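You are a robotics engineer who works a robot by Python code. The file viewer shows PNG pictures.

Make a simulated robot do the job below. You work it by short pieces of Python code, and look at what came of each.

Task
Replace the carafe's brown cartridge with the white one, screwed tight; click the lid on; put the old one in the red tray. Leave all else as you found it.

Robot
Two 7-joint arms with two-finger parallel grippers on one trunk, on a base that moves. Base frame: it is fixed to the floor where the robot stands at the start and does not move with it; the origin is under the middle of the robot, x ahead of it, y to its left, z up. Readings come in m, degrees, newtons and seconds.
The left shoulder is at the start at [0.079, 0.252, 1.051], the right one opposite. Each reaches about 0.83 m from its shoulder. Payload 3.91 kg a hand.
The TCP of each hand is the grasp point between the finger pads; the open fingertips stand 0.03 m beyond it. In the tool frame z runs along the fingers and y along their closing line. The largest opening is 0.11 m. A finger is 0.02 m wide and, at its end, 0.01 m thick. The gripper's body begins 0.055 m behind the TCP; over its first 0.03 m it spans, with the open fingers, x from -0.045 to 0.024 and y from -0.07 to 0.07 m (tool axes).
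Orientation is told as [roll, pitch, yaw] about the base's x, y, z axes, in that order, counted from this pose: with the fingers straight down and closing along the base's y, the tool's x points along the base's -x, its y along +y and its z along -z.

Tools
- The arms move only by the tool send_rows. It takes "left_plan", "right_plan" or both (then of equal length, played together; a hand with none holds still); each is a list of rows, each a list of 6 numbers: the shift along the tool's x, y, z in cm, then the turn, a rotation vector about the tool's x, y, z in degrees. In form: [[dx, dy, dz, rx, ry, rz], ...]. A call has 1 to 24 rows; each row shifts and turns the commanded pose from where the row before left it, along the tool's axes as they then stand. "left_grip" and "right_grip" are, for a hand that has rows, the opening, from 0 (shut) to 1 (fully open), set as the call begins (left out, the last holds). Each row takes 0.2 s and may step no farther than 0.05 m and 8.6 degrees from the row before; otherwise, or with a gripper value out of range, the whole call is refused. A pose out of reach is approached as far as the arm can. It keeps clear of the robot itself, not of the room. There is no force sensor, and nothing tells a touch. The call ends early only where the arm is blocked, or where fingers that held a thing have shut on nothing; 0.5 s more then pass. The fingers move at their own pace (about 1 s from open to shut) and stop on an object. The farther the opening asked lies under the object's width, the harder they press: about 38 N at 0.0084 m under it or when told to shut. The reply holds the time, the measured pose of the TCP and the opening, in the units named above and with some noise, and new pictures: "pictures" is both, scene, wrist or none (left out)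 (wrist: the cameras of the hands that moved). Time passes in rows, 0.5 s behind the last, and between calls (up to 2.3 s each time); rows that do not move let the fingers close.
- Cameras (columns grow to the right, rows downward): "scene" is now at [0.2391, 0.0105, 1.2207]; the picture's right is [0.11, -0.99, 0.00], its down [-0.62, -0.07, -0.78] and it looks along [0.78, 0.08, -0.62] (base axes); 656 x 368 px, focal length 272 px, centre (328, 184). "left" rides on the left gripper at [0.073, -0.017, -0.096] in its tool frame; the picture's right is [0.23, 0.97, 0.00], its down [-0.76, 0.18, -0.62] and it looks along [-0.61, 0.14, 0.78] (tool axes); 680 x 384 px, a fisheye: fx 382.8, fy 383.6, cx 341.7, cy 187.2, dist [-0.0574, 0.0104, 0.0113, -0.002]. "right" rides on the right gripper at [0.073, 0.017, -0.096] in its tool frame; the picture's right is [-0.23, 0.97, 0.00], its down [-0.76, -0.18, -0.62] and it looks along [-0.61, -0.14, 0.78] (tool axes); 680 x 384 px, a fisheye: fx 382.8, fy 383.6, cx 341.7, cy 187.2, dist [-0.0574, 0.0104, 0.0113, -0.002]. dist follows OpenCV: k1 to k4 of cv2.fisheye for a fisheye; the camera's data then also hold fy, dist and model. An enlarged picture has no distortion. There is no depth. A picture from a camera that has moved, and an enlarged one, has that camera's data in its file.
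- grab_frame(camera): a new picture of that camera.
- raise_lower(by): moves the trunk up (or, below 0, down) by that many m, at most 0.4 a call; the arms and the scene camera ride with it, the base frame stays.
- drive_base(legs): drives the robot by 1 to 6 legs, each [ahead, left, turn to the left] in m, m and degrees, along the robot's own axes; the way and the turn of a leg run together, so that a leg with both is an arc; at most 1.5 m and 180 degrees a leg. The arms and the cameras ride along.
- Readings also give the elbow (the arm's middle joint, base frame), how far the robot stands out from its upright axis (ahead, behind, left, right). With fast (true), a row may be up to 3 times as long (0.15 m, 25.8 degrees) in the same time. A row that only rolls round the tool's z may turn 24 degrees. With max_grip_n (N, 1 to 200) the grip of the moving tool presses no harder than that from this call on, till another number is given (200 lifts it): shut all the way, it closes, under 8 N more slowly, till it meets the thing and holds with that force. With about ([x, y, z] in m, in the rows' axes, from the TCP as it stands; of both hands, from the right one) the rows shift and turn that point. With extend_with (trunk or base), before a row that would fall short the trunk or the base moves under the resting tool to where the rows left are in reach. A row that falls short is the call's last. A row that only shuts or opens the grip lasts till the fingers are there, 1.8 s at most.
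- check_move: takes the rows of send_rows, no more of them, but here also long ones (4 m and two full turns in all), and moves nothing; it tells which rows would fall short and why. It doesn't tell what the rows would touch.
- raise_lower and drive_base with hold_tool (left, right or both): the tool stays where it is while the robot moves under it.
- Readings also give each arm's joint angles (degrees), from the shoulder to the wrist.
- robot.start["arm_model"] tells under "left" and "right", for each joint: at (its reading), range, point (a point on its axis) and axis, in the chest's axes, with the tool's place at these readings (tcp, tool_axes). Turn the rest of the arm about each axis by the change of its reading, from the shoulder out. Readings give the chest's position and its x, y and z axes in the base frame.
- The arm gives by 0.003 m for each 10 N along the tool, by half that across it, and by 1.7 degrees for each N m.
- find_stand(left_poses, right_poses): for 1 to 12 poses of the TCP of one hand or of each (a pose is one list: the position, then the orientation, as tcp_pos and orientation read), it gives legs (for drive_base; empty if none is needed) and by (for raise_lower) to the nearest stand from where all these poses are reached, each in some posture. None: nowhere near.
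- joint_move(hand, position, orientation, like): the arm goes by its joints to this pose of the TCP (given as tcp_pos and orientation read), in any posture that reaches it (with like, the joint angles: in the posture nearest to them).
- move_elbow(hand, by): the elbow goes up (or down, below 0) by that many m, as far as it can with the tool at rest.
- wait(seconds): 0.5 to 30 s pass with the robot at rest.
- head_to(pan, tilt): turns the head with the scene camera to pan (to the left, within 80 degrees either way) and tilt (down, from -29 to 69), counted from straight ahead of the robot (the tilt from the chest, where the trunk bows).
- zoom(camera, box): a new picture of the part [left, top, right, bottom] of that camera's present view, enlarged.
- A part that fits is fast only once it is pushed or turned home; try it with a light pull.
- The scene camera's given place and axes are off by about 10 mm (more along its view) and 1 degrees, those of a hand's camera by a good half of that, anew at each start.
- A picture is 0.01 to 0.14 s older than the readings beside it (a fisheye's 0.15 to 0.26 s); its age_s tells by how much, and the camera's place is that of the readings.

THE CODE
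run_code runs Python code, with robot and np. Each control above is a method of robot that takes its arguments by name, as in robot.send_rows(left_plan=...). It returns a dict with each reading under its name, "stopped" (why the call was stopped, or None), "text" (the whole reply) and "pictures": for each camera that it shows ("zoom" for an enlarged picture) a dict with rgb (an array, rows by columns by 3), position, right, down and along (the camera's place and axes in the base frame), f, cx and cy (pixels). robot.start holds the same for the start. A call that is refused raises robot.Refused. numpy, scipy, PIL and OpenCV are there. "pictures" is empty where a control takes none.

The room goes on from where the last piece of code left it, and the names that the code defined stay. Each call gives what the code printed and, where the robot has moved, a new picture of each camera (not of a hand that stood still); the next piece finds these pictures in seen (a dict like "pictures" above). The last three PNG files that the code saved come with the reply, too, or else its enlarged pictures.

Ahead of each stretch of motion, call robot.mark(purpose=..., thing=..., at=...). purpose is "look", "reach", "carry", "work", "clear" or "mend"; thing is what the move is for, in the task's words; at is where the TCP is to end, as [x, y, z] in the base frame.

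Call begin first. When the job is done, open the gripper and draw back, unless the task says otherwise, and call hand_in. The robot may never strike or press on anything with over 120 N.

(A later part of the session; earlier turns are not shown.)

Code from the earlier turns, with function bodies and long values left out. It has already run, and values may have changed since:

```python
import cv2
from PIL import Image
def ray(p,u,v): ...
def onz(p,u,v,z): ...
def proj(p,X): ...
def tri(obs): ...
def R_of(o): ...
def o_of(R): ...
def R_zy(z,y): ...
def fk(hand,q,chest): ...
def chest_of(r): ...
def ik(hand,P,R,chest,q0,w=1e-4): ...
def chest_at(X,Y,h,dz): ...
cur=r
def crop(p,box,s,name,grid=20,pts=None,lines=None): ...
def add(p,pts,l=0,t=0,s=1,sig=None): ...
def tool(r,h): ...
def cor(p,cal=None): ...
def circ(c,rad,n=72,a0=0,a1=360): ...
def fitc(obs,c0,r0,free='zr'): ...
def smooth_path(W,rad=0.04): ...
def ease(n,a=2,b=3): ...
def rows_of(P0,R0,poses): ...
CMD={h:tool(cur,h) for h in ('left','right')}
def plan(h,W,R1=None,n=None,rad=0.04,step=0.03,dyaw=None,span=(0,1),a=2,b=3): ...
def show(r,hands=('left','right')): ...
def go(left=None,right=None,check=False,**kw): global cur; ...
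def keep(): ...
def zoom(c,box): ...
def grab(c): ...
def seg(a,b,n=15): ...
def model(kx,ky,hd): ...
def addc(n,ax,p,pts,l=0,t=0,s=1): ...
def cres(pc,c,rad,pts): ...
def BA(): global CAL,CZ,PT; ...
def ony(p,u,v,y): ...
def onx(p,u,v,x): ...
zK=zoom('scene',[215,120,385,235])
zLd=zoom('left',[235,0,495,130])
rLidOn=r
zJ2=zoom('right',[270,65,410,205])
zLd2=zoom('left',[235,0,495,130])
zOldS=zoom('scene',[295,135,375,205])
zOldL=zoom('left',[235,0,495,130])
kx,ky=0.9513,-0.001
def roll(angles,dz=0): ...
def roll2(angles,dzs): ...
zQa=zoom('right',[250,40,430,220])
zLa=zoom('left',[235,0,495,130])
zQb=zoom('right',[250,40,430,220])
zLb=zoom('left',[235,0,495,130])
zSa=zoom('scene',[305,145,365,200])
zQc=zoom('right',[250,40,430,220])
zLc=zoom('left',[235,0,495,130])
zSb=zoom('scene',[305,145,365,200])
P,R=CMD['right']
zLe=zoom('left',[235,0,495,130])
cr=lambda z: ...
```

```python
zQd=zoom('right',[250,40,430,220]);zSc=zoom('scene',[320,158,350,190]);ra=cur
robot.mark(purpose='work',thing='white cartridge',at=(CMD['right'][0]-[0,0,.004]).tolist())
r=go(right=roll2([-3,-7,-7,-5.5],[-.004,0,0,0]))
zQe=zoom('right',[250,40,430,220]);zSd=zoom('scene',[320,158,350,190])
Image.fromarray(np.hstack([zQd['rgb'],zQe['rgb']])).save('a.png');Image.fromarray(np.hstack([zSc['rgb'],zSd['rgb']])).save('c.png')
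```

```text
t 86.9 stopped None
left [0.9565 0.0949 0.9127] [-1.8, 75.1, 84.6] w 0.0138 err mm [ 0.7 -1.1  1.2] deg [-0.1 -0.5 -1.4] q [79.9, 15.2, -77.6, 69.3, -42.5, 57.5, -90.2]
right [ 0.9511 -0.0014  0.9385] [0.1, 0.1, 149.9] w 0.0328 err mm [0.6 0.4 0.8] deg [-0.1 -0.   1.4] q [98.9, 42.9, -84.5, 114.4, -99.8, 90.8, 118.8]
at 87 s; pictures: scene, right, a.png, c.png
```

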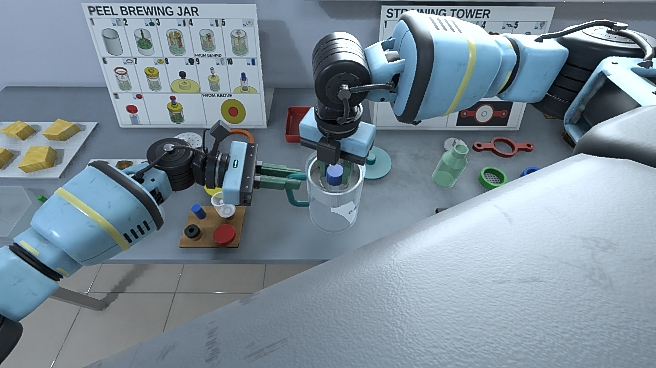

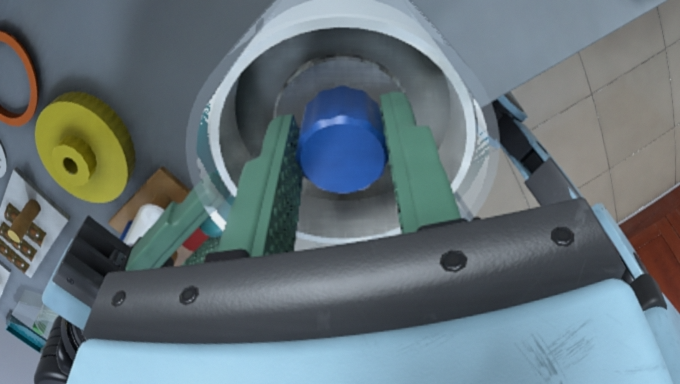

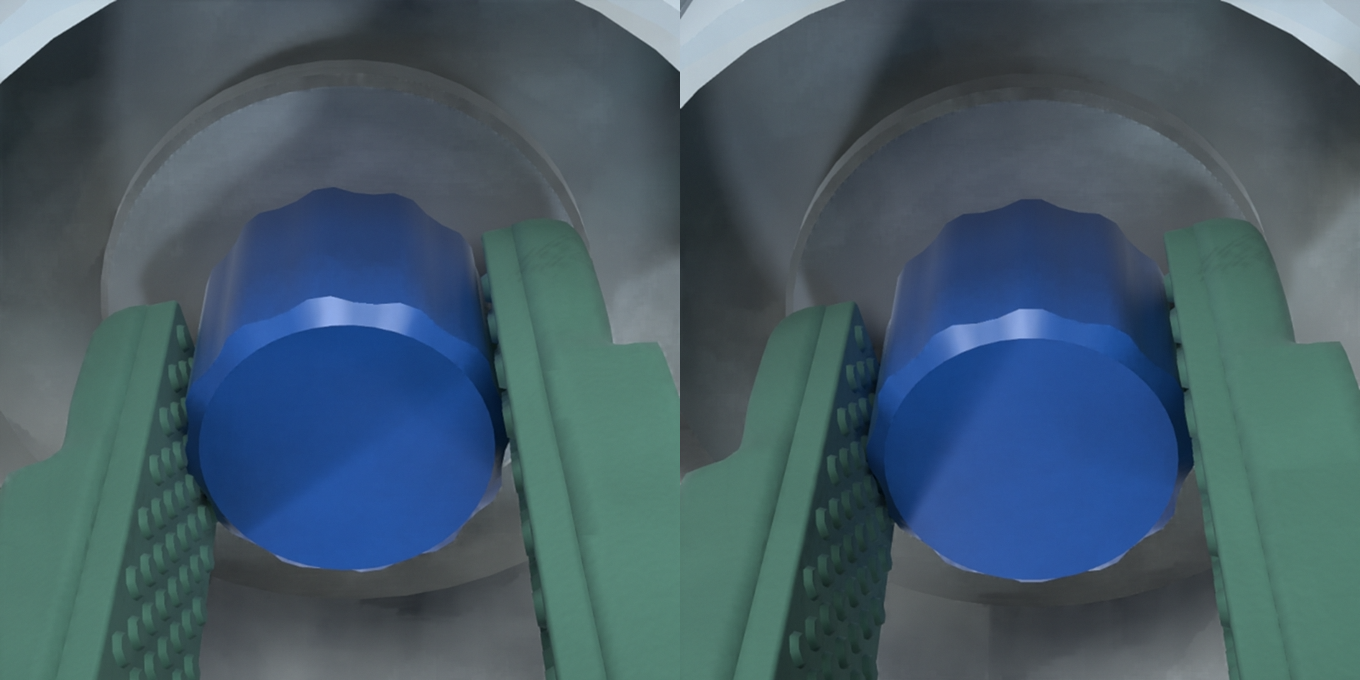

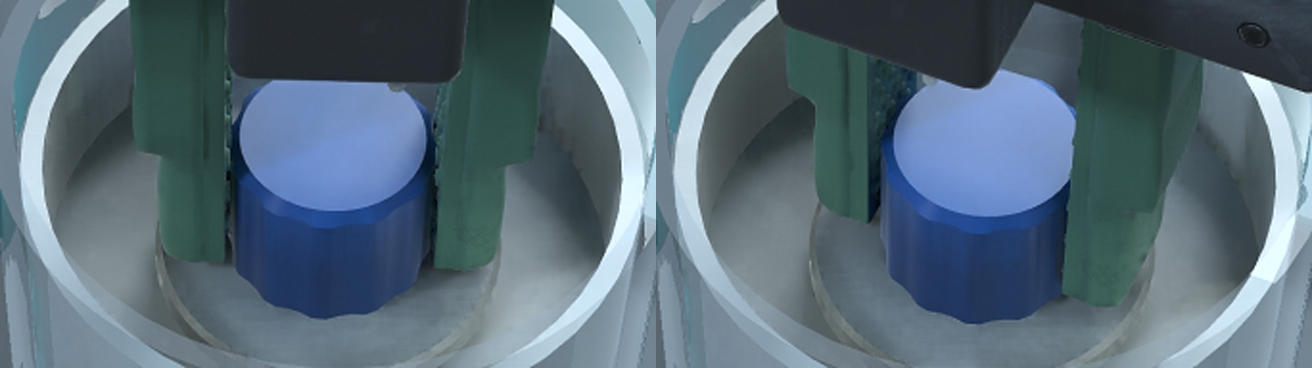

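```python
P,R=CMD['right']
robot.mark(purpose='clear',thing='white cartridge',at=[P[0],P[1],1.0])
r=go(right=[CMD['right']],right_grip=0.44)
lx,ly,lz=PT['lidT']
tgt=np.array([lx,ly-.001,0.865])
robot.mark(purpose='reach',thing='lid',at=tgt.tolist())
pr=plan('right',[[P[0],P[1],1.015],[lx,ly,1.01],tgt],dyaw=21.5,rad=[0.04,0.06],span=(0.2,0.9),step=0.04)
t=robot.check_move(right_plan=rows_of(*CMD['right'],pr))['text'];print(len(pr),t)
for P,R in pr: print(P,np.hypot(P[0]-kx,P[1]-ky).round(3),(P[2]-.03).round(3))
if t.startswith('every'):
    r=go(right=pr)
    zU=zoom('right',[270,30,410,170]);zNewS=zoom('scene',[295,135,375,205]);zNewL=zoom('left',[235,0,495,130])
    Image.fromarray(zU['rgb']).save('a.png');Image.fromarray(np.hstack([zOldL['rgb'],zNewL['rgb']])).save('b.png');Image.fromarray(np.hstack([zOldS['rgb'],zNewS['rgb']])).save('c.png')
```

```text
t 87.5 stopped None
left [0.9546 0.0946 0.9121] [-1.7, 75.1, 85.4] w 0.0138 err mm [-1.2 -1.4  0.6] deg [-0.1 -0.4 -0.7] q [79.7, 15.6, -77.6, 70.3, -42.8, 56.3, -89.7]
right [ 0.951  -0.0017  0.9387] [0.0, 0.0, 148.4] w 0.0491 err mm [0.5 0.1 1. ] deg [ 0.  -0.  -0.1] q [98.8, 42.9, -84.5, 114.3, -99.9, 90.9, 120.2]
12 every row is in reach
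[ 0.9505 -0.0018  0.9501] 0.001 0.92
[ 0.9505 -0.0018  0.9749] 0.001 0.945
[ 0.9611 -0.0108  1.0078] 0.014 0.978
[ 0.9886 -0.0341  1.0135] 0.05 0.984
[ 1.017  -0.0582  1.0124] 0.087 0.982
[ 1.0452 -0.0822  1.0101] 0.124 0.98
[ 1.0695 -0.103   0.9926] 0.156 0.963
[ 1.0788 -0.1111  0.9581] 0.168 0.928
[ 1.0791 -0.1115  0.9208] 0.169 0.891
[ 1.0791 -0.1117  0.8929] 0.169 0.863
[ 1.0791 -0.1119  0.8743] 0.169 0.844
[ 1.0791 -0.1119  0.865 ] 0.169 0.835
t 90.3 stopped None
left [0.9552 0.0948 0.9114] [-1.7, 75.2, 85.5] w 0.0138 err mm [-0.6 -1.2 -0.1] deg [-0.2 -0.4 -0.6] q [79.8, 15.6, -77.6, 70.3, -42.8, 56.3, -89.6]
right [ 1.0815 -0.1116  0.8644] [0.2, 0.2, 169.5] w 0.0491 err mm [ 2.4  0.3 -0.6] deg [-0.2 -0.2 -0.5] q [93.4, 50.3, -85.6, 89.0, -101.7, 80.3, 67.3]
at 90 s; pictures: scene, right, a.png, b.png, c.png
```

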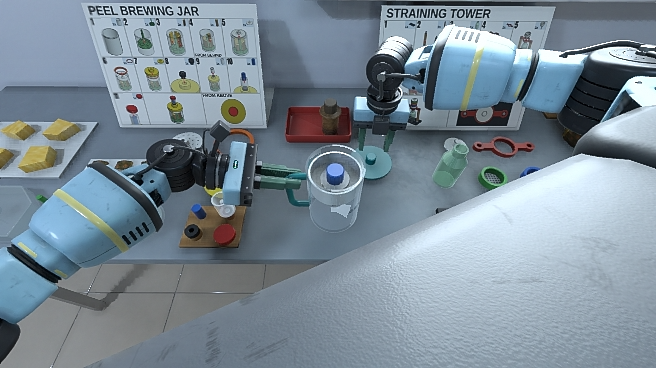

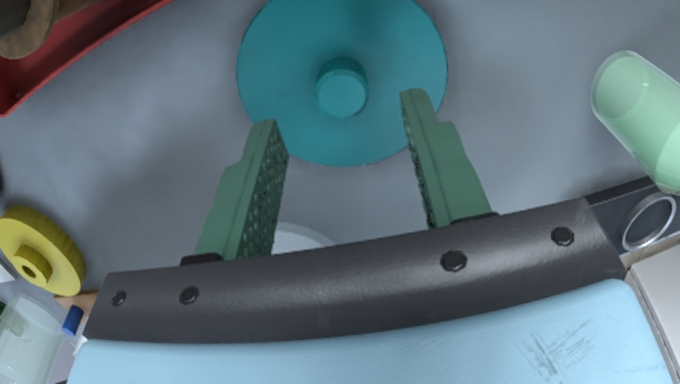

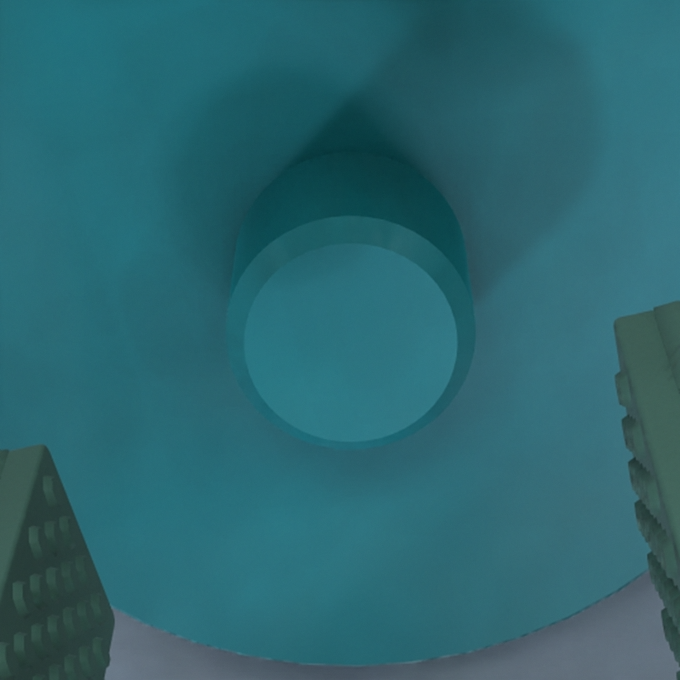

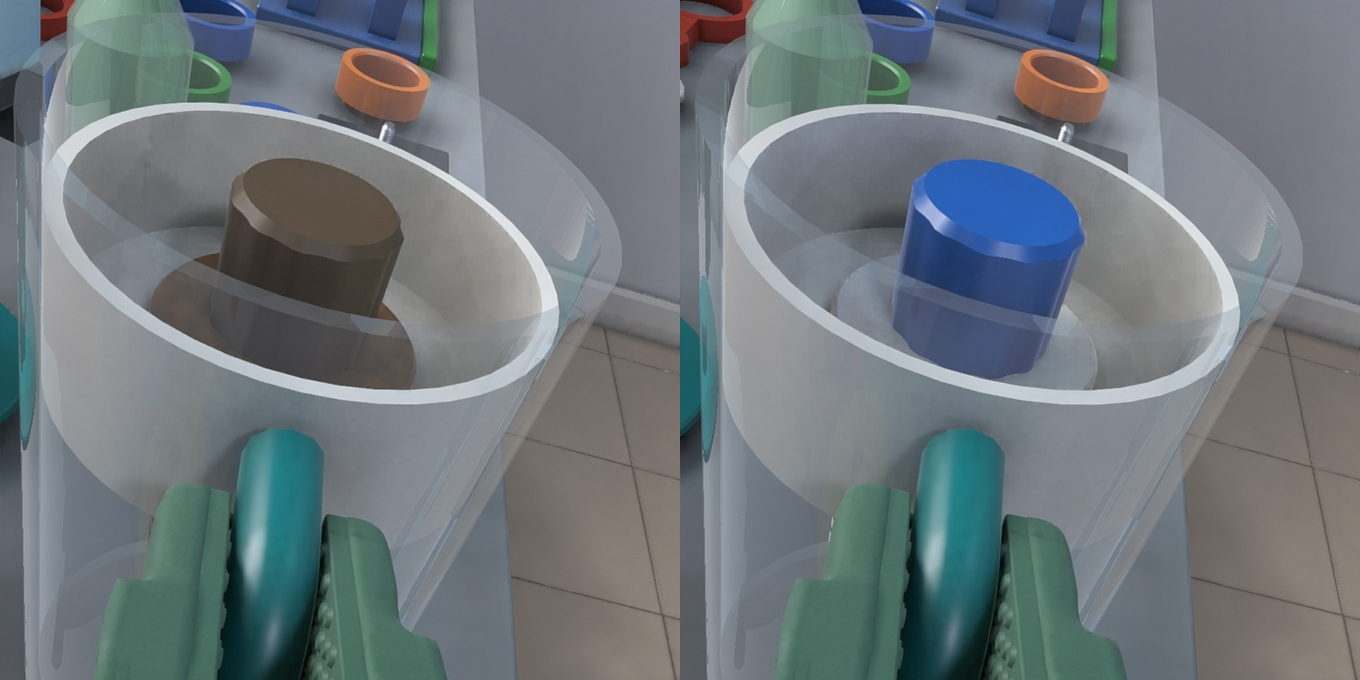

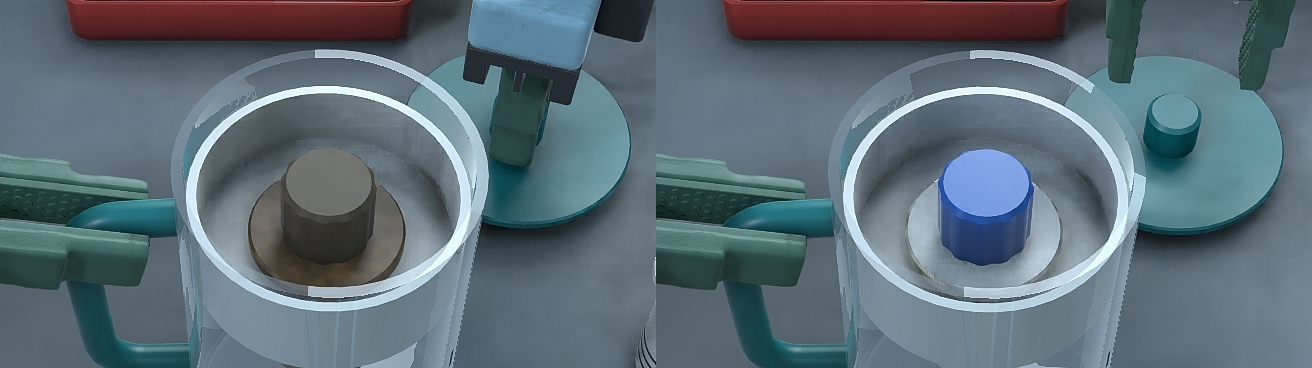

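```python
pts=[(244,342),(457,342),(350,243),(350,442)]
ms=[fitc([(z,pts)],[lx,ly,.8065],.011,'xyr')[0] for z in (zU,zoom('right',[270,30,410,170]),zoom('right',[270,30,410,170]))];print(ms)
m=np.mean(ms,0)
GLd=np.array([m[0]-.0012,m[1]-.0005,0.8192]);print(GLd)
robot.mark(purpose='reach',thing='lid',at=GLd.tolist())
r=go(right=plan('right',[GLd],n=5,a=1,b=2))
zV0=zoom('right',[270,65,410,205])
r=go(right=[CMD['right']],right_grip=0)
zV1=zoom('right',[270,65,410,205])
Image.fromarray(np.hstack([zV0['rgb'],zV1['rgb'],zJ2['rgb']])).save('a.png')
```

```text
[array([ 1.0808, -0.111 ,  0.8065,  0.0108]), array([ 1.0808, -0.111 ,  0.8065,  0.0108]), array([ 1.0808, -0.111 ,  0.8065,  0.0108])]
[ 1.0796 -0.1115  0.8192]
t 91.7 stopped None
left [0.9552 0.0948 0.9114] [-1.7, 75.2, 85.5] w 0.0138 err mm [-0.6 -1.2 -0.1] deg [-0.2 -0.4 -0.6] q [79.8, 15.7, -77.6, 70.4, -42.8, 56.2, -89.6]
right [ 1.0807 -0.1111  0.8187] [0.1, 0.2, 169.6] w 0.0491 err mm [ 1.1  0.4 -0.5] deg [-0.1 -0.2 -0.4] q [89.2, 48.2, -86.7, 85.4, -104.2, 75.6, 66.6]
t 92.5 stopped None
left [0.9552 0.0948 0.9114] [-1.7, 75.2, 85.5] w 0.0138 err mm [-0.6 -1.2 -0.1] deg [-0.2 -0.4 -0.6] q [79.8, 15.7, -77.6, 70.4, -42.8, 56.2, -89.6]
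right [ 1.0806 -0.1114  0.8187] [0.1, 0.3, 169.5] w 0.0249 err mm [ 1.   0.1 -0.5] deg [-0.2 -0.3 -0.5] q [89.2, 48.3, -86.7, 85.5, -104.3, 75.6, 66.6]
at 93 s; pictures: scene, right
```

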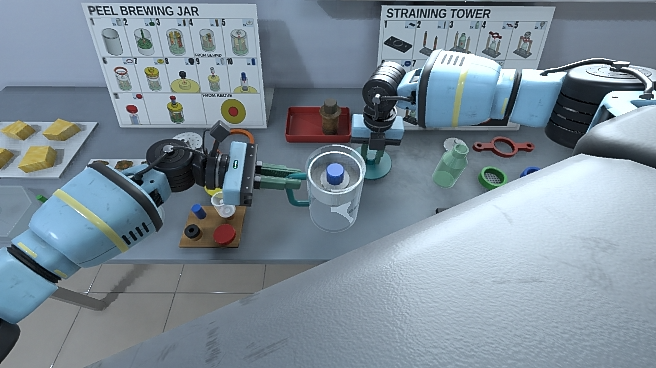

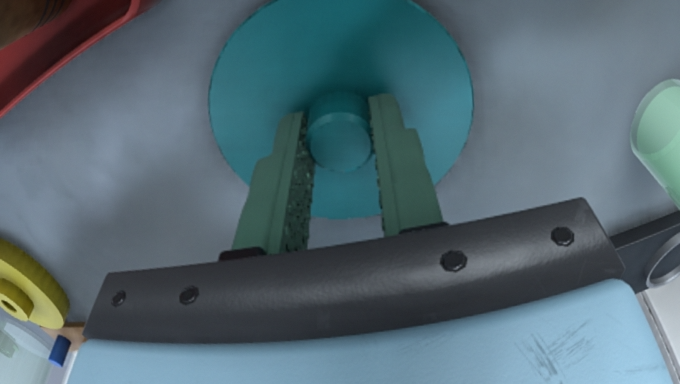

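```python
tgt=np.array([0.9505,-0.0018,0.991])
robot.mark(purpose='carry',thing='lid',at=tgt.tolist())
pr=plan('right',[[GLd[0]-.003,GLd[1]+.003,1.02],[tgt[0],tgt[1],1.025],tgt],rad=[0.055,0.03],step=0.038)
t=robot.check_move(right_plan=rows_of(*CMD['right'],pr))['text'];print(len(pr),t)
for P,R in pr: print(P,np.hypot(P[0]-kx,P[1]-ky).round(3),(P[2]-.044).round(3))
if t.startswith('every'):
    r=go(right=pr)
    zV2=zoom('right',[270,65,410,205]);zVs=zoom('scene',[215,120,385,235]);zVl=zoom('left',[235,0,495,130])
    Image.fromarray(np.hstack([zV2['rgb'],zJ2['rgb']])).save('a.png');Image.fromarray(np.hstack([zVl['rgb'],zLd2['rgb']])).save('b.png');Image.fromarray(np.hstack([zVs['rgb'],zK['rgb']])).save('c.png')
```

```text
13 every row is in reach
[ 1.0794 -0.1114  0.8309] 0.169 0.787
[ 1.0791 -0.111   0.8543] 0.169 0.81
[ 1.0786 -0.1105  0.8894] 0.168 0.845
[ 1.078  -0.11    0.9246] 0.167 0.881
[ 1.0775 -0.1094  0.9597] 0.166 0.916
[ 1.0729 -0.1055  0.994 ] 0.16 0.95
[ 1.0537 -0.0892  1.0172] 0.135 0.973
[ 1.0273 -0.0668  1.022 ] 0.101 0.978
[ 1.0005 -0.0441  1.023 ] 0.065 0.979
[ 0.9737 -0.0214  1.0241] 0.03 0.98
[ 0.9553 -0.0059  1.016 ] 0.006 0.972
[ 0.9507 -0.0019  0.9998] 0.001 0.956
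[ 0.9505 -0.0018  0.991 ] 0.001 0.947
t 95.6 stopped None
left [0.9551 0.0948 0.9115] [-1.6, 75.1, 85.8] w 0.0138 err mm [-0.7 -1.2  0. ] deg [-0.1 -0.4 -0.4] q [79.9, 15.7, -77.7, 70.7, -42.9, 56.0, -89.3]
right [ 0.9493 -0.0011  0.9928] [-0.2, -0.1, 169.6] w 0.0249 err mm [-1.2  0.7  1.8] deg [ 0.2  0.1 -0.4] q [104.4, 42.9, -81.3, 115.5, -93.3, 95.6, 100.0]
at 96 s; pictures: scene, right, a.png, b.png, c.png
```

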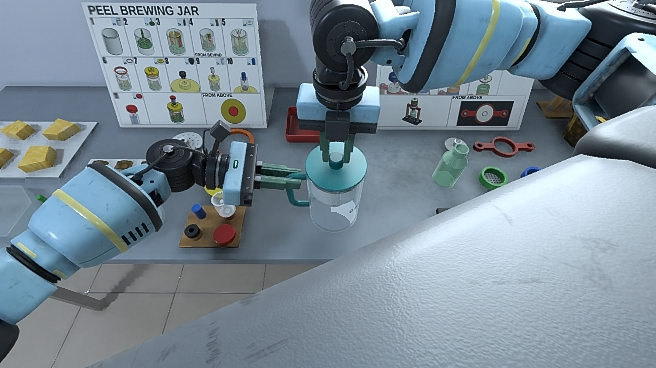

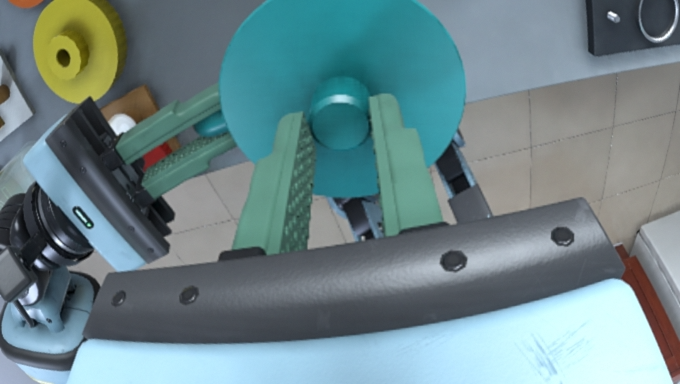

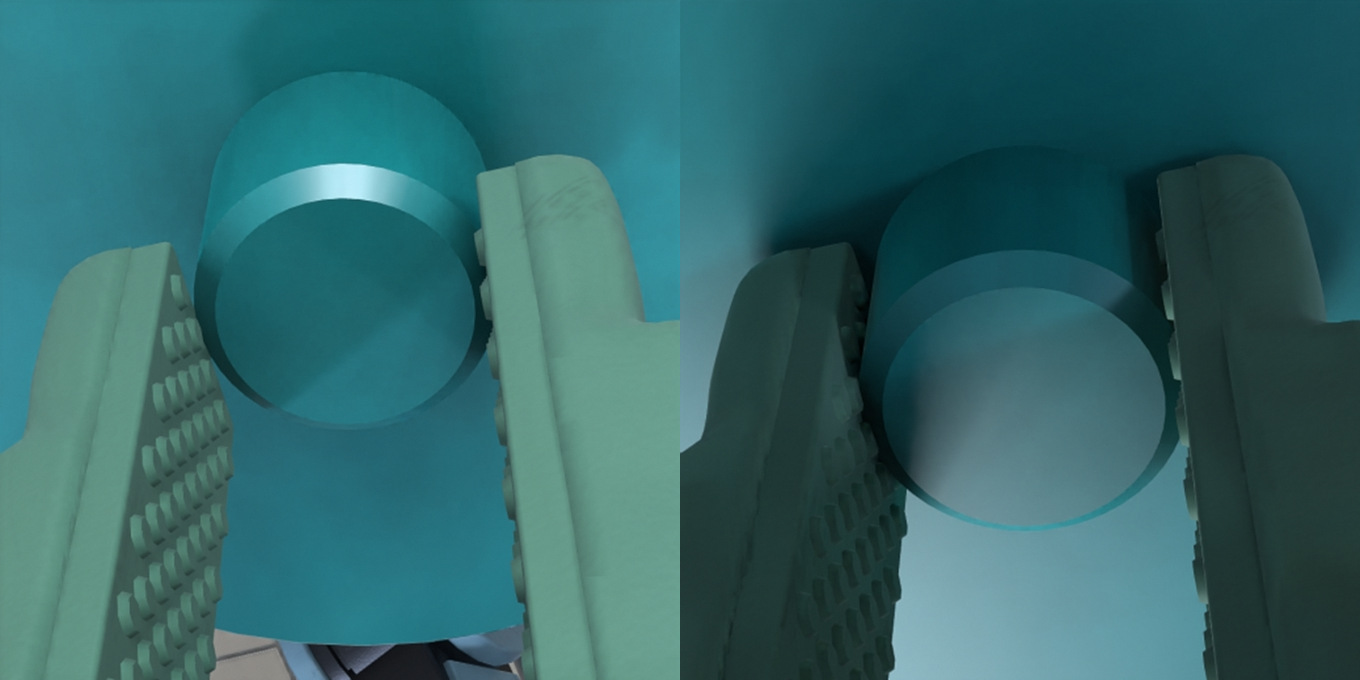

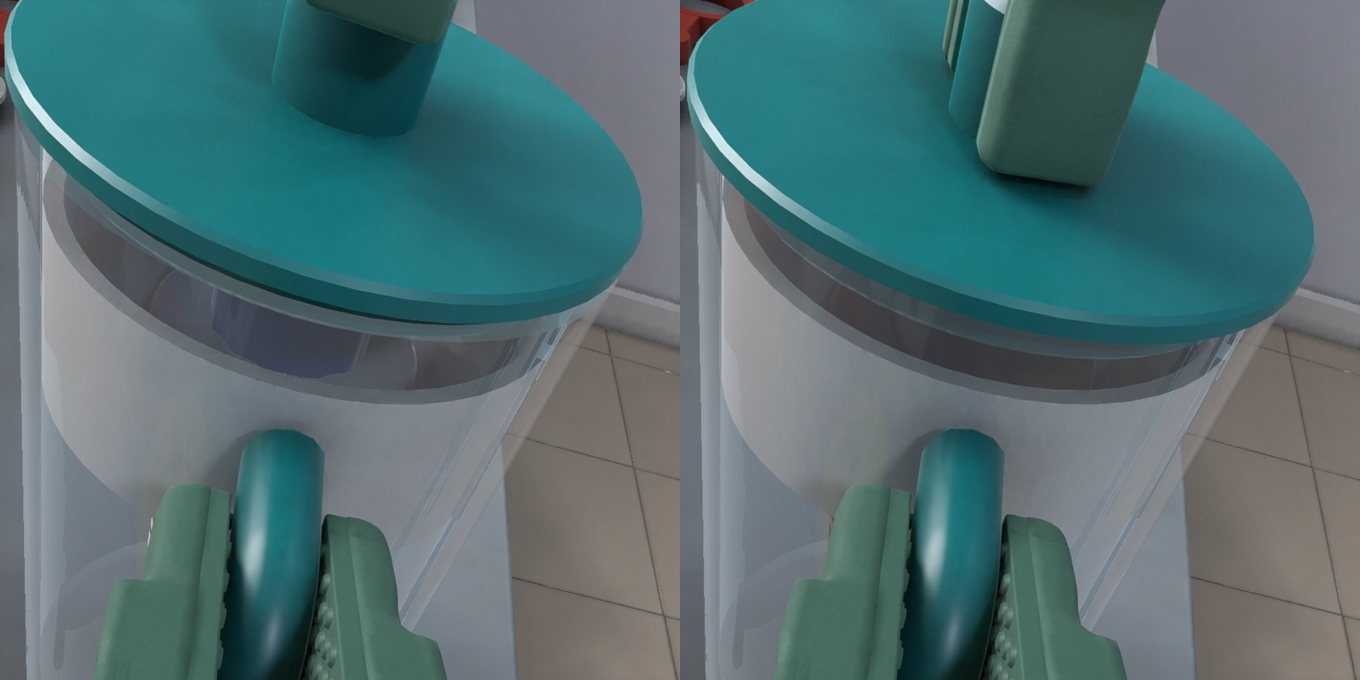

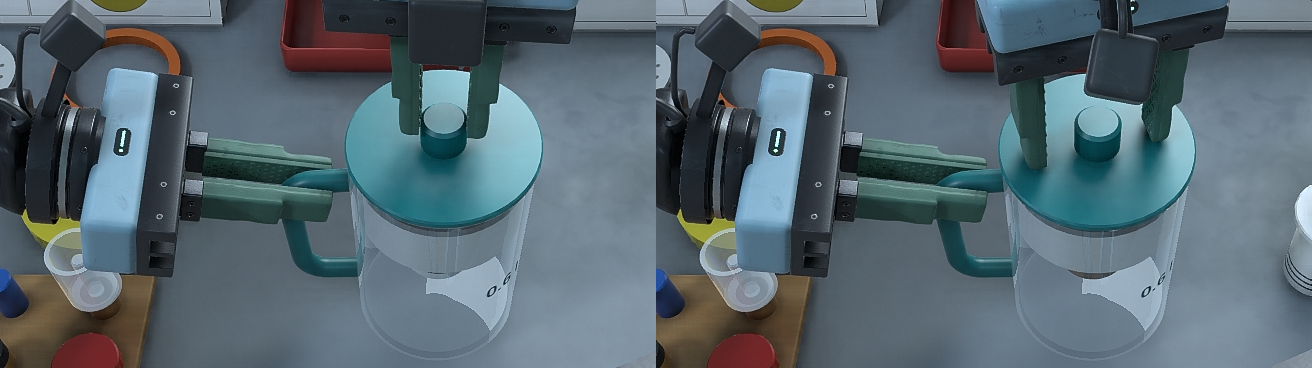

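```python
S8,_,R8=keep()
P,T=tool(cur,'right')
x=fitc([(zV2,[(215,312),(475,312),(345,198),(345,424)])],[P[0],P[1],P[2]-.02],.011,'xyz');print('now',x,x[0][:3]-P)
P0,_=tool(rLidOn,'right')
x=fitc([(zJ2,[(203,406),(485,406),(344,287),(344,525)])],[P[0],P[1],P[2]-.02],.011,'xyz');print('orig',x,x[0][:3]-P0)
print('knob tri',tri([(cor(zV2),345,318),(cor(zVs),444,117)]),tri([(cor(zJ2),344,413),(cor(zK),441.5,121.5)]))
print('rim L now',fitc([(zVl,[(17,50),(60,135),(200,228),(350,281),(480,294),(590,277),(636,225)])],[kx,ky,.946],.054,'xyz'))
print('rim L orig',fitc([(zLd2,[(18,80),(60,155),(200,250),(350,305),(470,318),(580,300),(629,245)])],[kx,ky,.943],.054,'xyz'))
zs=zoom('scene',[295,135,375,205])
Image.fromarray(np.hstack([zs['rgb'],zNewS['rgb']])).save('a.png')
Image.fromarray(np.hstack([zV1['rgb'],(zVl['rgb']//2+zLd2['rgb']//2)])).save('b.png')
```

```text
now (array([0.9512, 0.0027, 0.9639, 0.011 ]), 0.0) [ 0.0019  0.0038 -0.0289]
orig (array([ 0.952 , -0.0025,  0.9618,  0.011 ]), 0.0) [-0.0001 -0.0007 -0.0132]
knob tri (array([0.9518, 0.0004, 0.9661]), [0.0019279791655144368, 0.001927979165514429]) (array([ 0.9561, -0.0022,  0.9563]), [0.0007288926121873672, 0.0007288926121873506])
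rim L now (array([ 0.95  , -0.0023,  0.9452,  0.054 ]), 0.0005)
rim L orig (array([ 0.951 , -0.0017,  0.9436,  0.054 ]), 0.0005)
at 96 s; pictures: a.png, b.png
```

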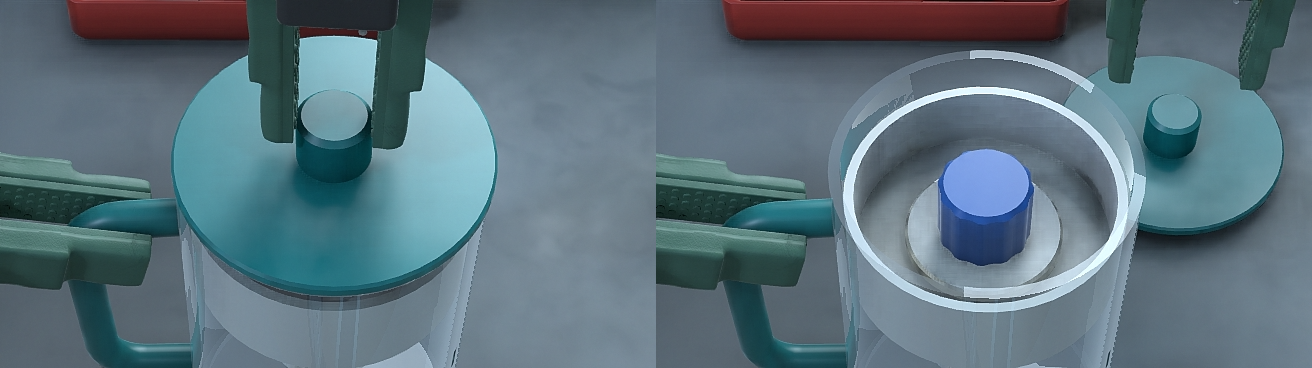

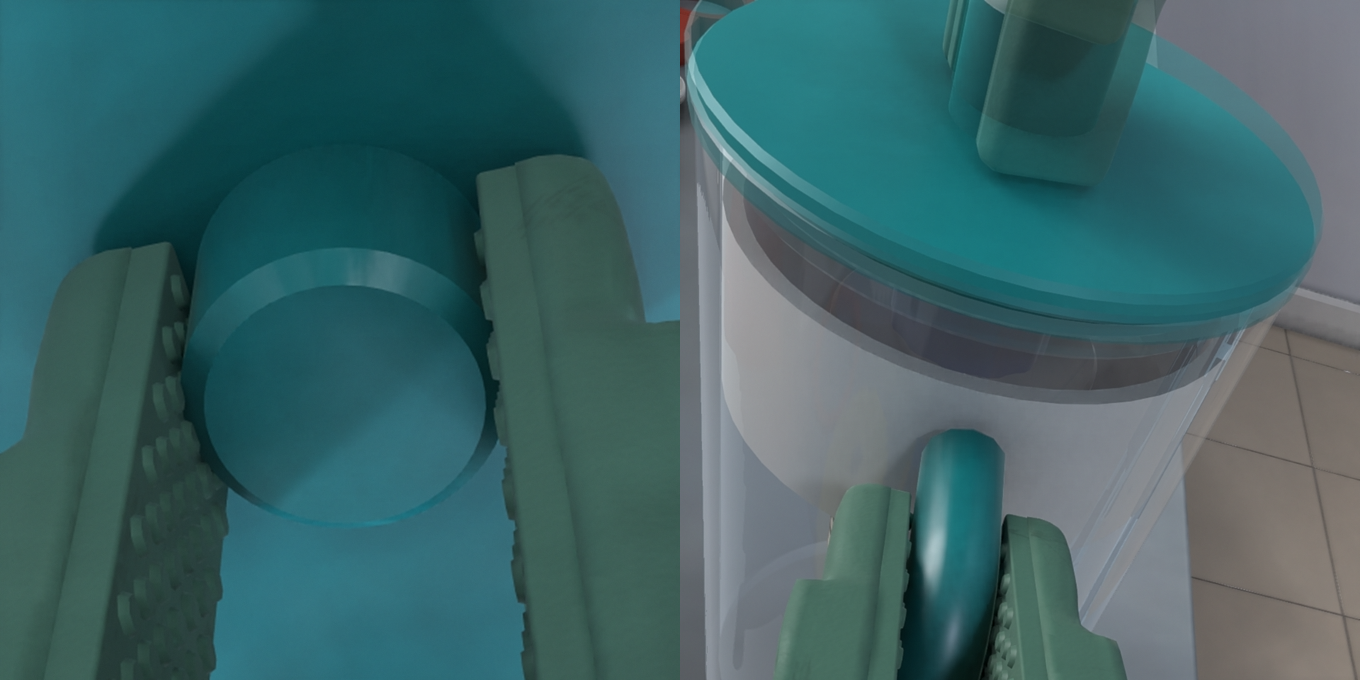

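```python
R=CMD['right'][1]
P=np.array([0.9514,-0.0012,0.9775])
robot.mark(purpose='mend',thing='lid',at=P.tolist())
r=go(right=[CMD['right']],right_grip=0.33)
zl1=zoom('left',[235,0,495,130])
r=go(right=plan('right',[P],n=3,a=1,b=1))
r=go(right=[CMD['right']]*2,right_grip=0)
zl2=zoom('left',[235,0,495,130]);zr2=zoom('right',[270,65,410,205]);zs2=zoom('scene',[295,135,375,205])
Image.fromarray(np.hstack([zl1['rgb'],zl2['rgb']])).save('a.png');Image.fromarray(np.hstack([zr2['rgb'],zJ2['rgb']])).save('b.png');Image.fromarray(np.hstack([zs2['rgb'],zNewS['rgb']])).save('c.png')
```

```text
t 96.1 stopped None
left [0.9552 0.0948 0.9114] [-1.7, 75.1, 85.7] w 0.0138 err mm [-0.6 -1.2 -0.1] deg [-0.1 -0.4 -0.4] q [79.9, 15.8, -77.6, 70.6, -42.8, 56.1, -89.4]
right [ 0.9515 -0.0026  0.9921] [-0.3, -0.2, 169.5] w 0.0366 err mm [ 1.  -0.8  1.1] deg [ 0.3  0.1 -0.5] q [104.3, 43.2, -81.2, 115.5, -93.3, 95.4, 99.7]
t 97.1 stopped None
left [0.9552 0.0948 0.9114] [-1.7, 75.1, 85.7] w 0.0138 err mm [-0.6 -1.2 -0.1] deg [-0.1 -0.4 -0.4] q [79.9, 15.8, -77.6, 70.6, -42.8, 56.1, -89.4]
right [ 0.952  -0.0011  0.9786] [-0.2, -0.1, 169.6] w 0.0366 err mm [0.6 0.1 1.1] deg [ 0.2  0.1 -0.4] q [103.0, 43.0, -82.0, 115.1, -95.0, 94.3, 99.5]
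t 97.9 stopped None
left [0.9552 0.0948 0.9114] [-1.7, 75.1, 85.7] w 0.0138 err mm [-0.6 -1.2 -0.1] deg [-0.1 -0.4 -0.4] q [79.9, 15.8, -77.6, 70.6, -42.8, 56.1, -89.4]
right [ 0.9518 -0.0009  0.9785] [-0.3, -0.1, 169.6] w 0.0243 err mm [0.4 0.3 1. ] deg [ 0.3  0.  -0.4] q [102.9, 43.0, -82.0, 115.1, -95.1, 94.3, 99.5]
at 98 s; pictures: scene, right, a.png, b.png, c.png
```

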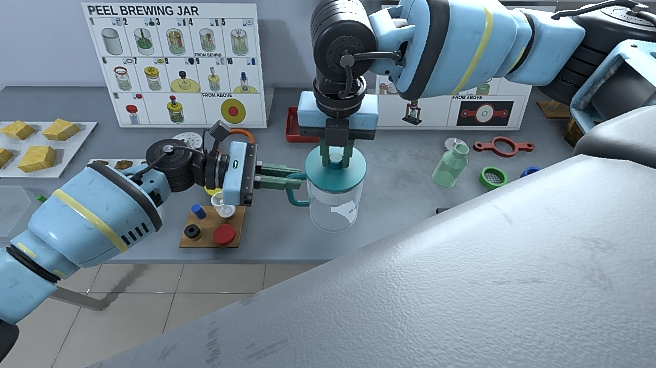

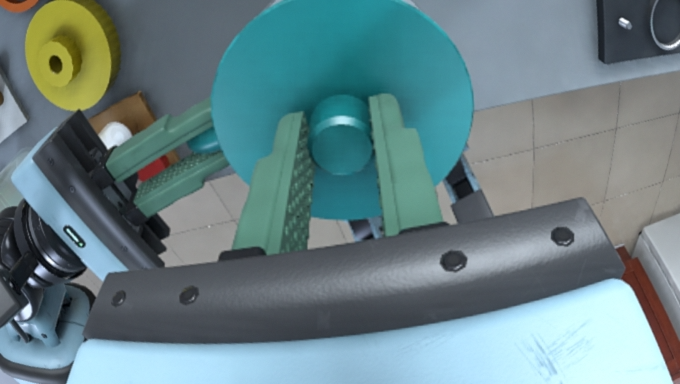

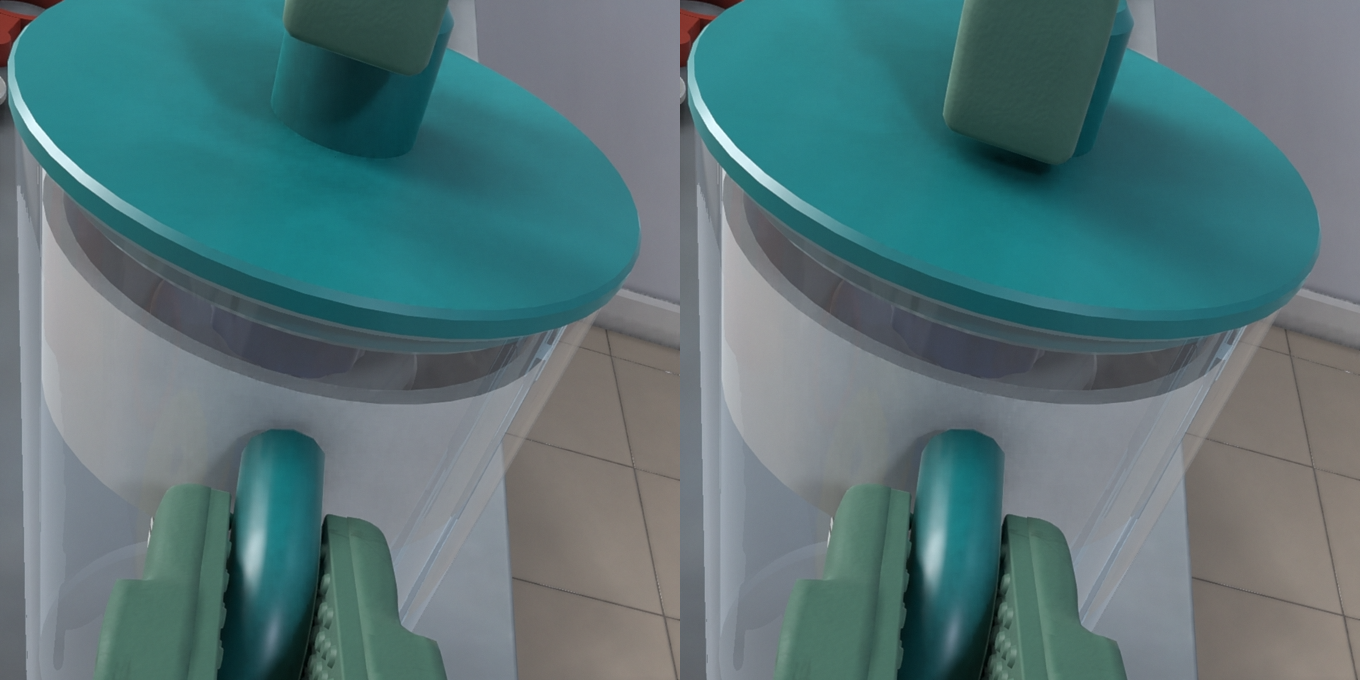

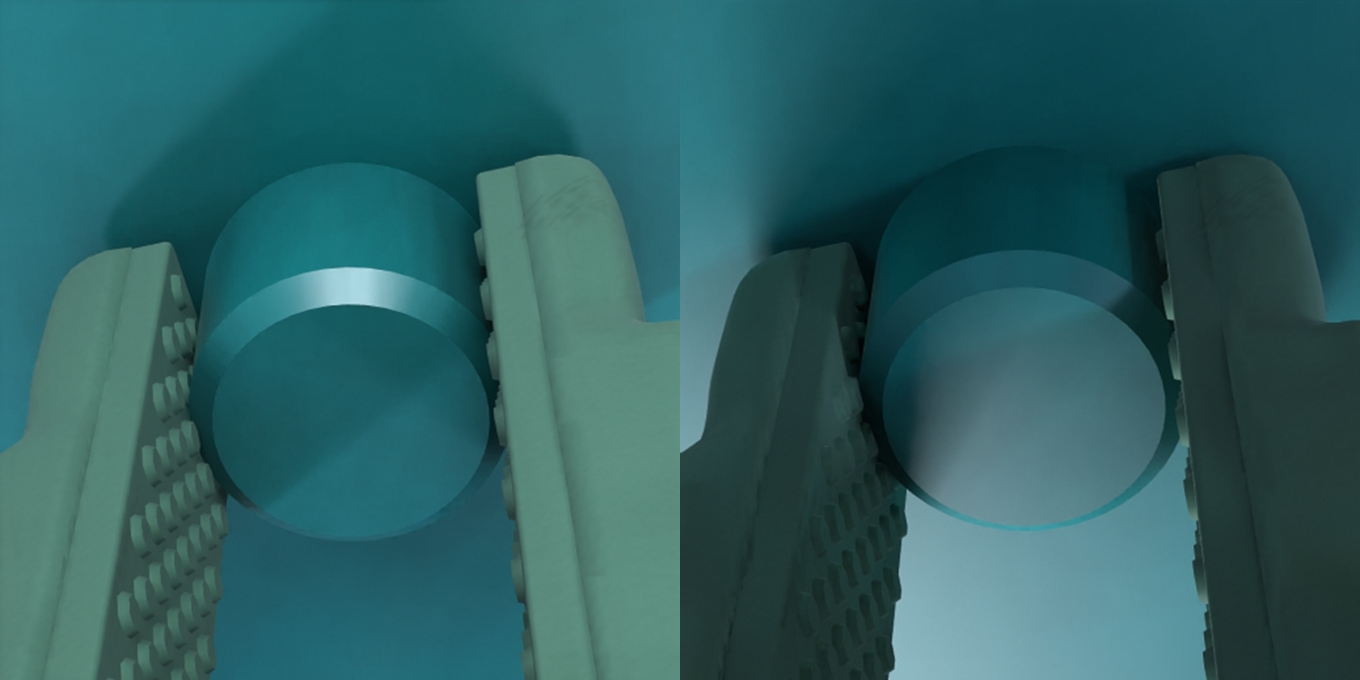

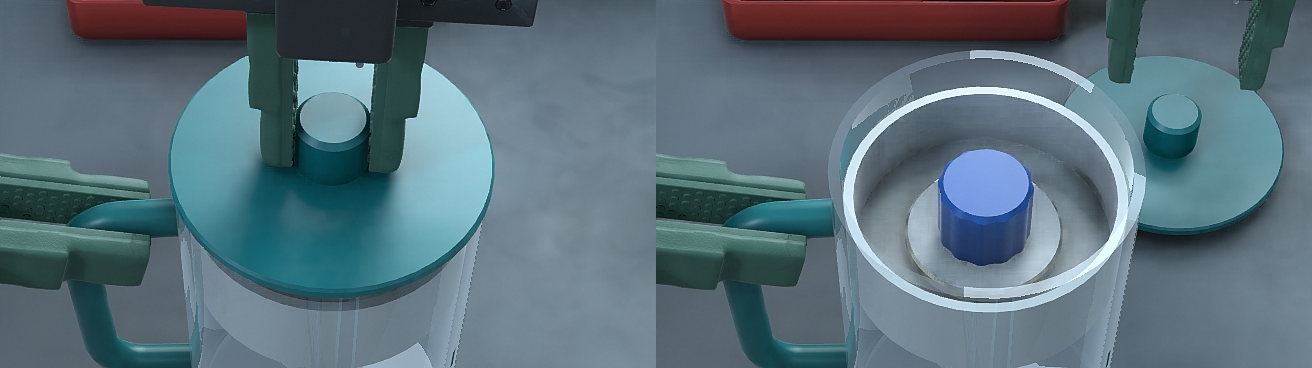

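```python
P,R=CMD['right'];PL=P.copy()
robot.mark(purpose='work',thing='lid',at=[P[0],P[1],0.976])
r=go(right=[(P+[-.0003,0,-d],R) for d in (.003,.006,.009,.0115,.0115)])
zl3=zoom('left',[235,0,495,130]);zr3=zoom('right',[270,65,410,205])
Image.fromarray(np.hstack([zl3['rgb'],zLd2['rgb']])).save('a.png');Image.fromarray(np.hstack([zr2['rgb'],zr3['rgb']])).save('b.png')
def strip(zs): return np.hstack([cv2.resize(z['rgb'][280:420,420:500],None,fx=4,fy=4,interpolation=cv2.INTER_CUBIC) for z in zs])
Image.fromarray(strip([zLd,zl2,zl3,zLd2])).save('c.png')
```

```text
t 99.0 stopped None
left [0.955  0.0949 0.9114] [-1.6, 75.0, 85.8] w 0.0138 err mm [-0.8 -1.1 -0.1] deg [-0.  -0.4 -0.4] q [79.9, 15.7, -77.6, 70.3, -42.8, 56.2, -89.5]
right [ 0.952  -0.0016  0.9771] [-0.3, 0.0, 169.6] w 0.0243 err mm [ 0.9 -0.4 11.1] deg [ 0.3 -0.1 -0.4] q [102.6, 42.9, -82.0, 114.9, -95.4, 94.3, 99.3]
at 99 s; pictures: scene, a.png, b.png, c.png
```

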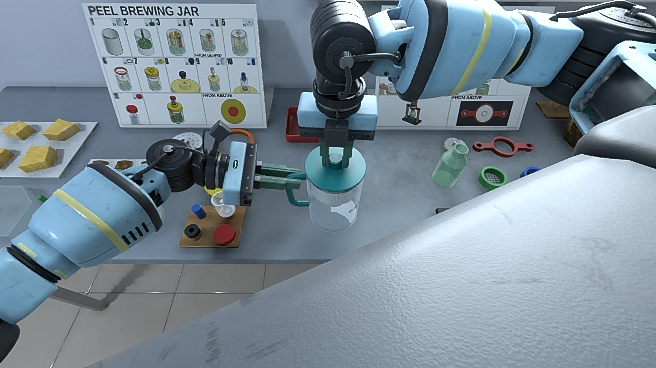

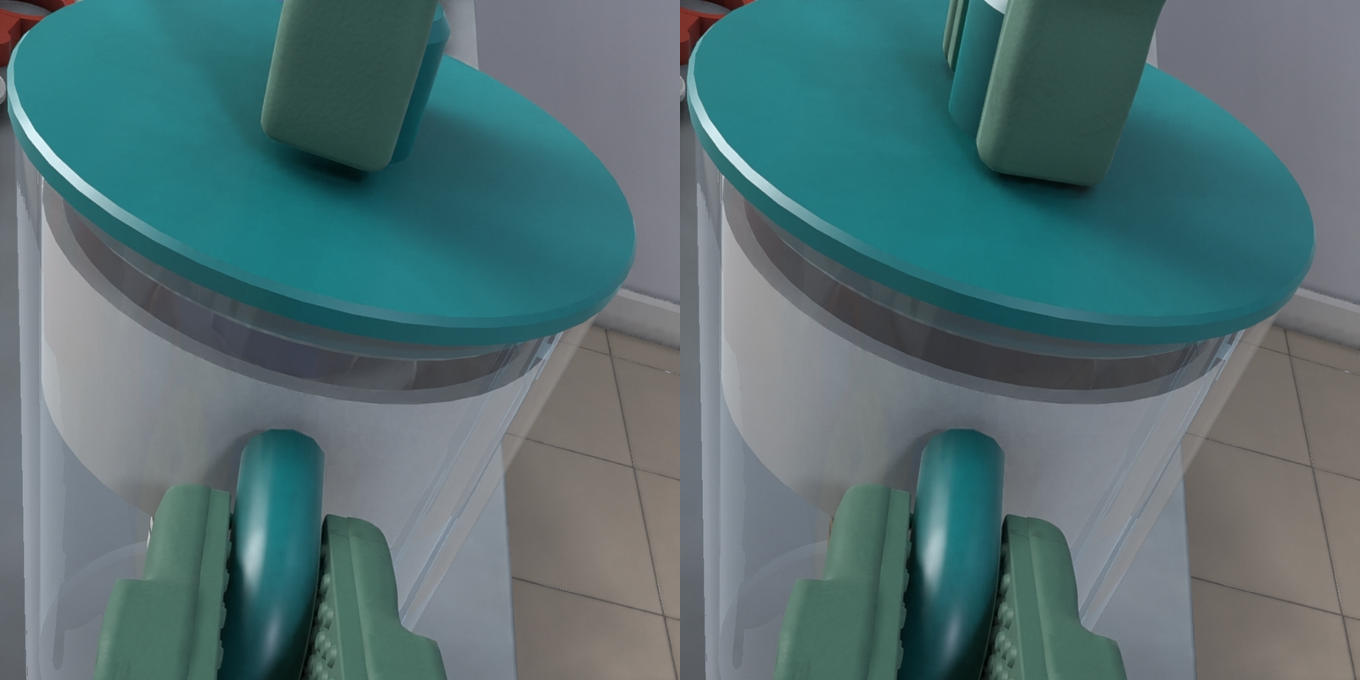

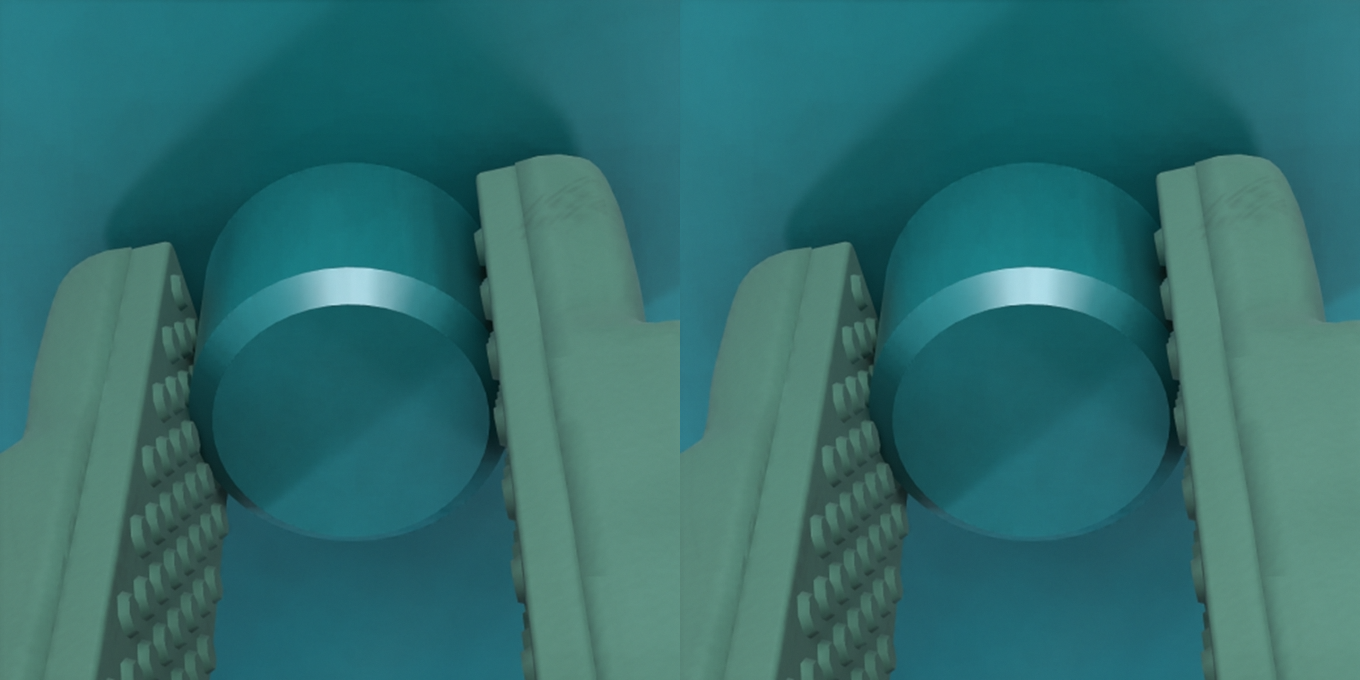

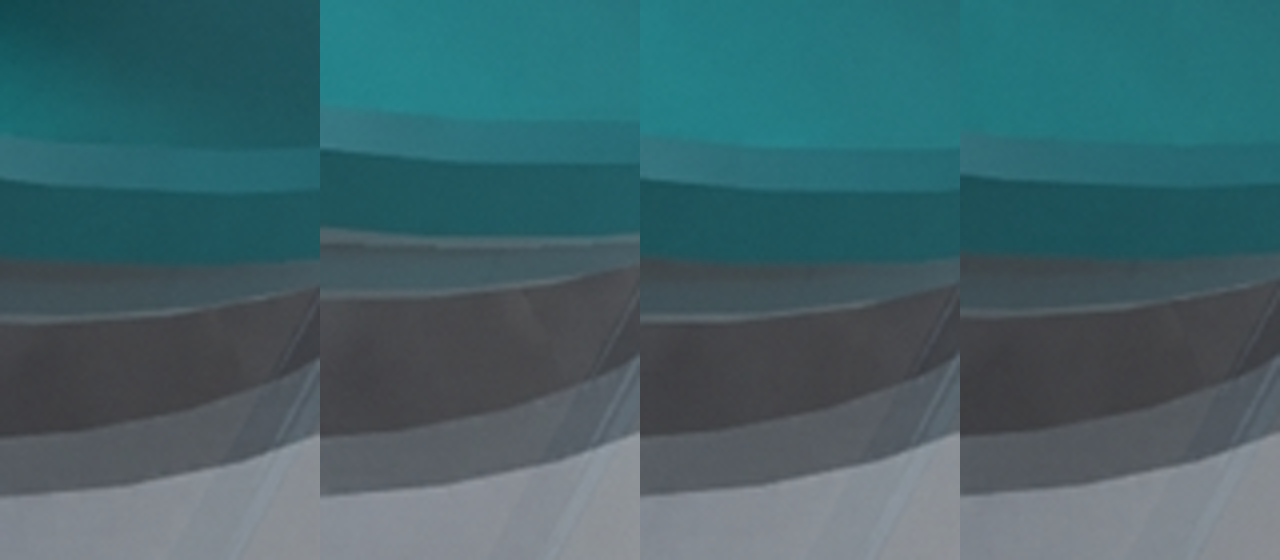

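```python
P,R=CMD['right']
robot.mark(purpose='work',thing='lid',at=[P[0],P[1],0.978])
r=go(right=[(np.array([P[0],P[1],z]),R) for z in (.971,.975,.977,.9778)])
zl4=zoom('left',[235,0,495,130]);zr4=zoom('right',[270,65,410,205])
Image.fromarray(np.hstack([zl4['rgb'],zr4['rgb']])).save('a.png')
Image.fromarray(strip([zLd,zl2,zl3,zl4])).save('c.png')
```

```text
t 99.9 stopped None
left [0.9551 0.0949 0.9114] [-1.5, 75.0, 85.8] w 0.0138 err mm [-0.7 -1.1 -0.1] deg [-0.  -0.4 -0.5] q [80.0, 15.8, -77.7, 70.8, -42.9, 56.0, -89.3]
right [ 0.952  -0.0016  0.9772] [-0.3, 0.0, 169.6] w 0.0243 err mm [ 0.9 -0.4 -0.6] deg [ 0.3 -0.1 -0.4] q [102.7, 43.0, -81.9, 115.3, -95.3, 94.4, 99.6]
at 100 s; pictures: scene, a.png, c.png
```

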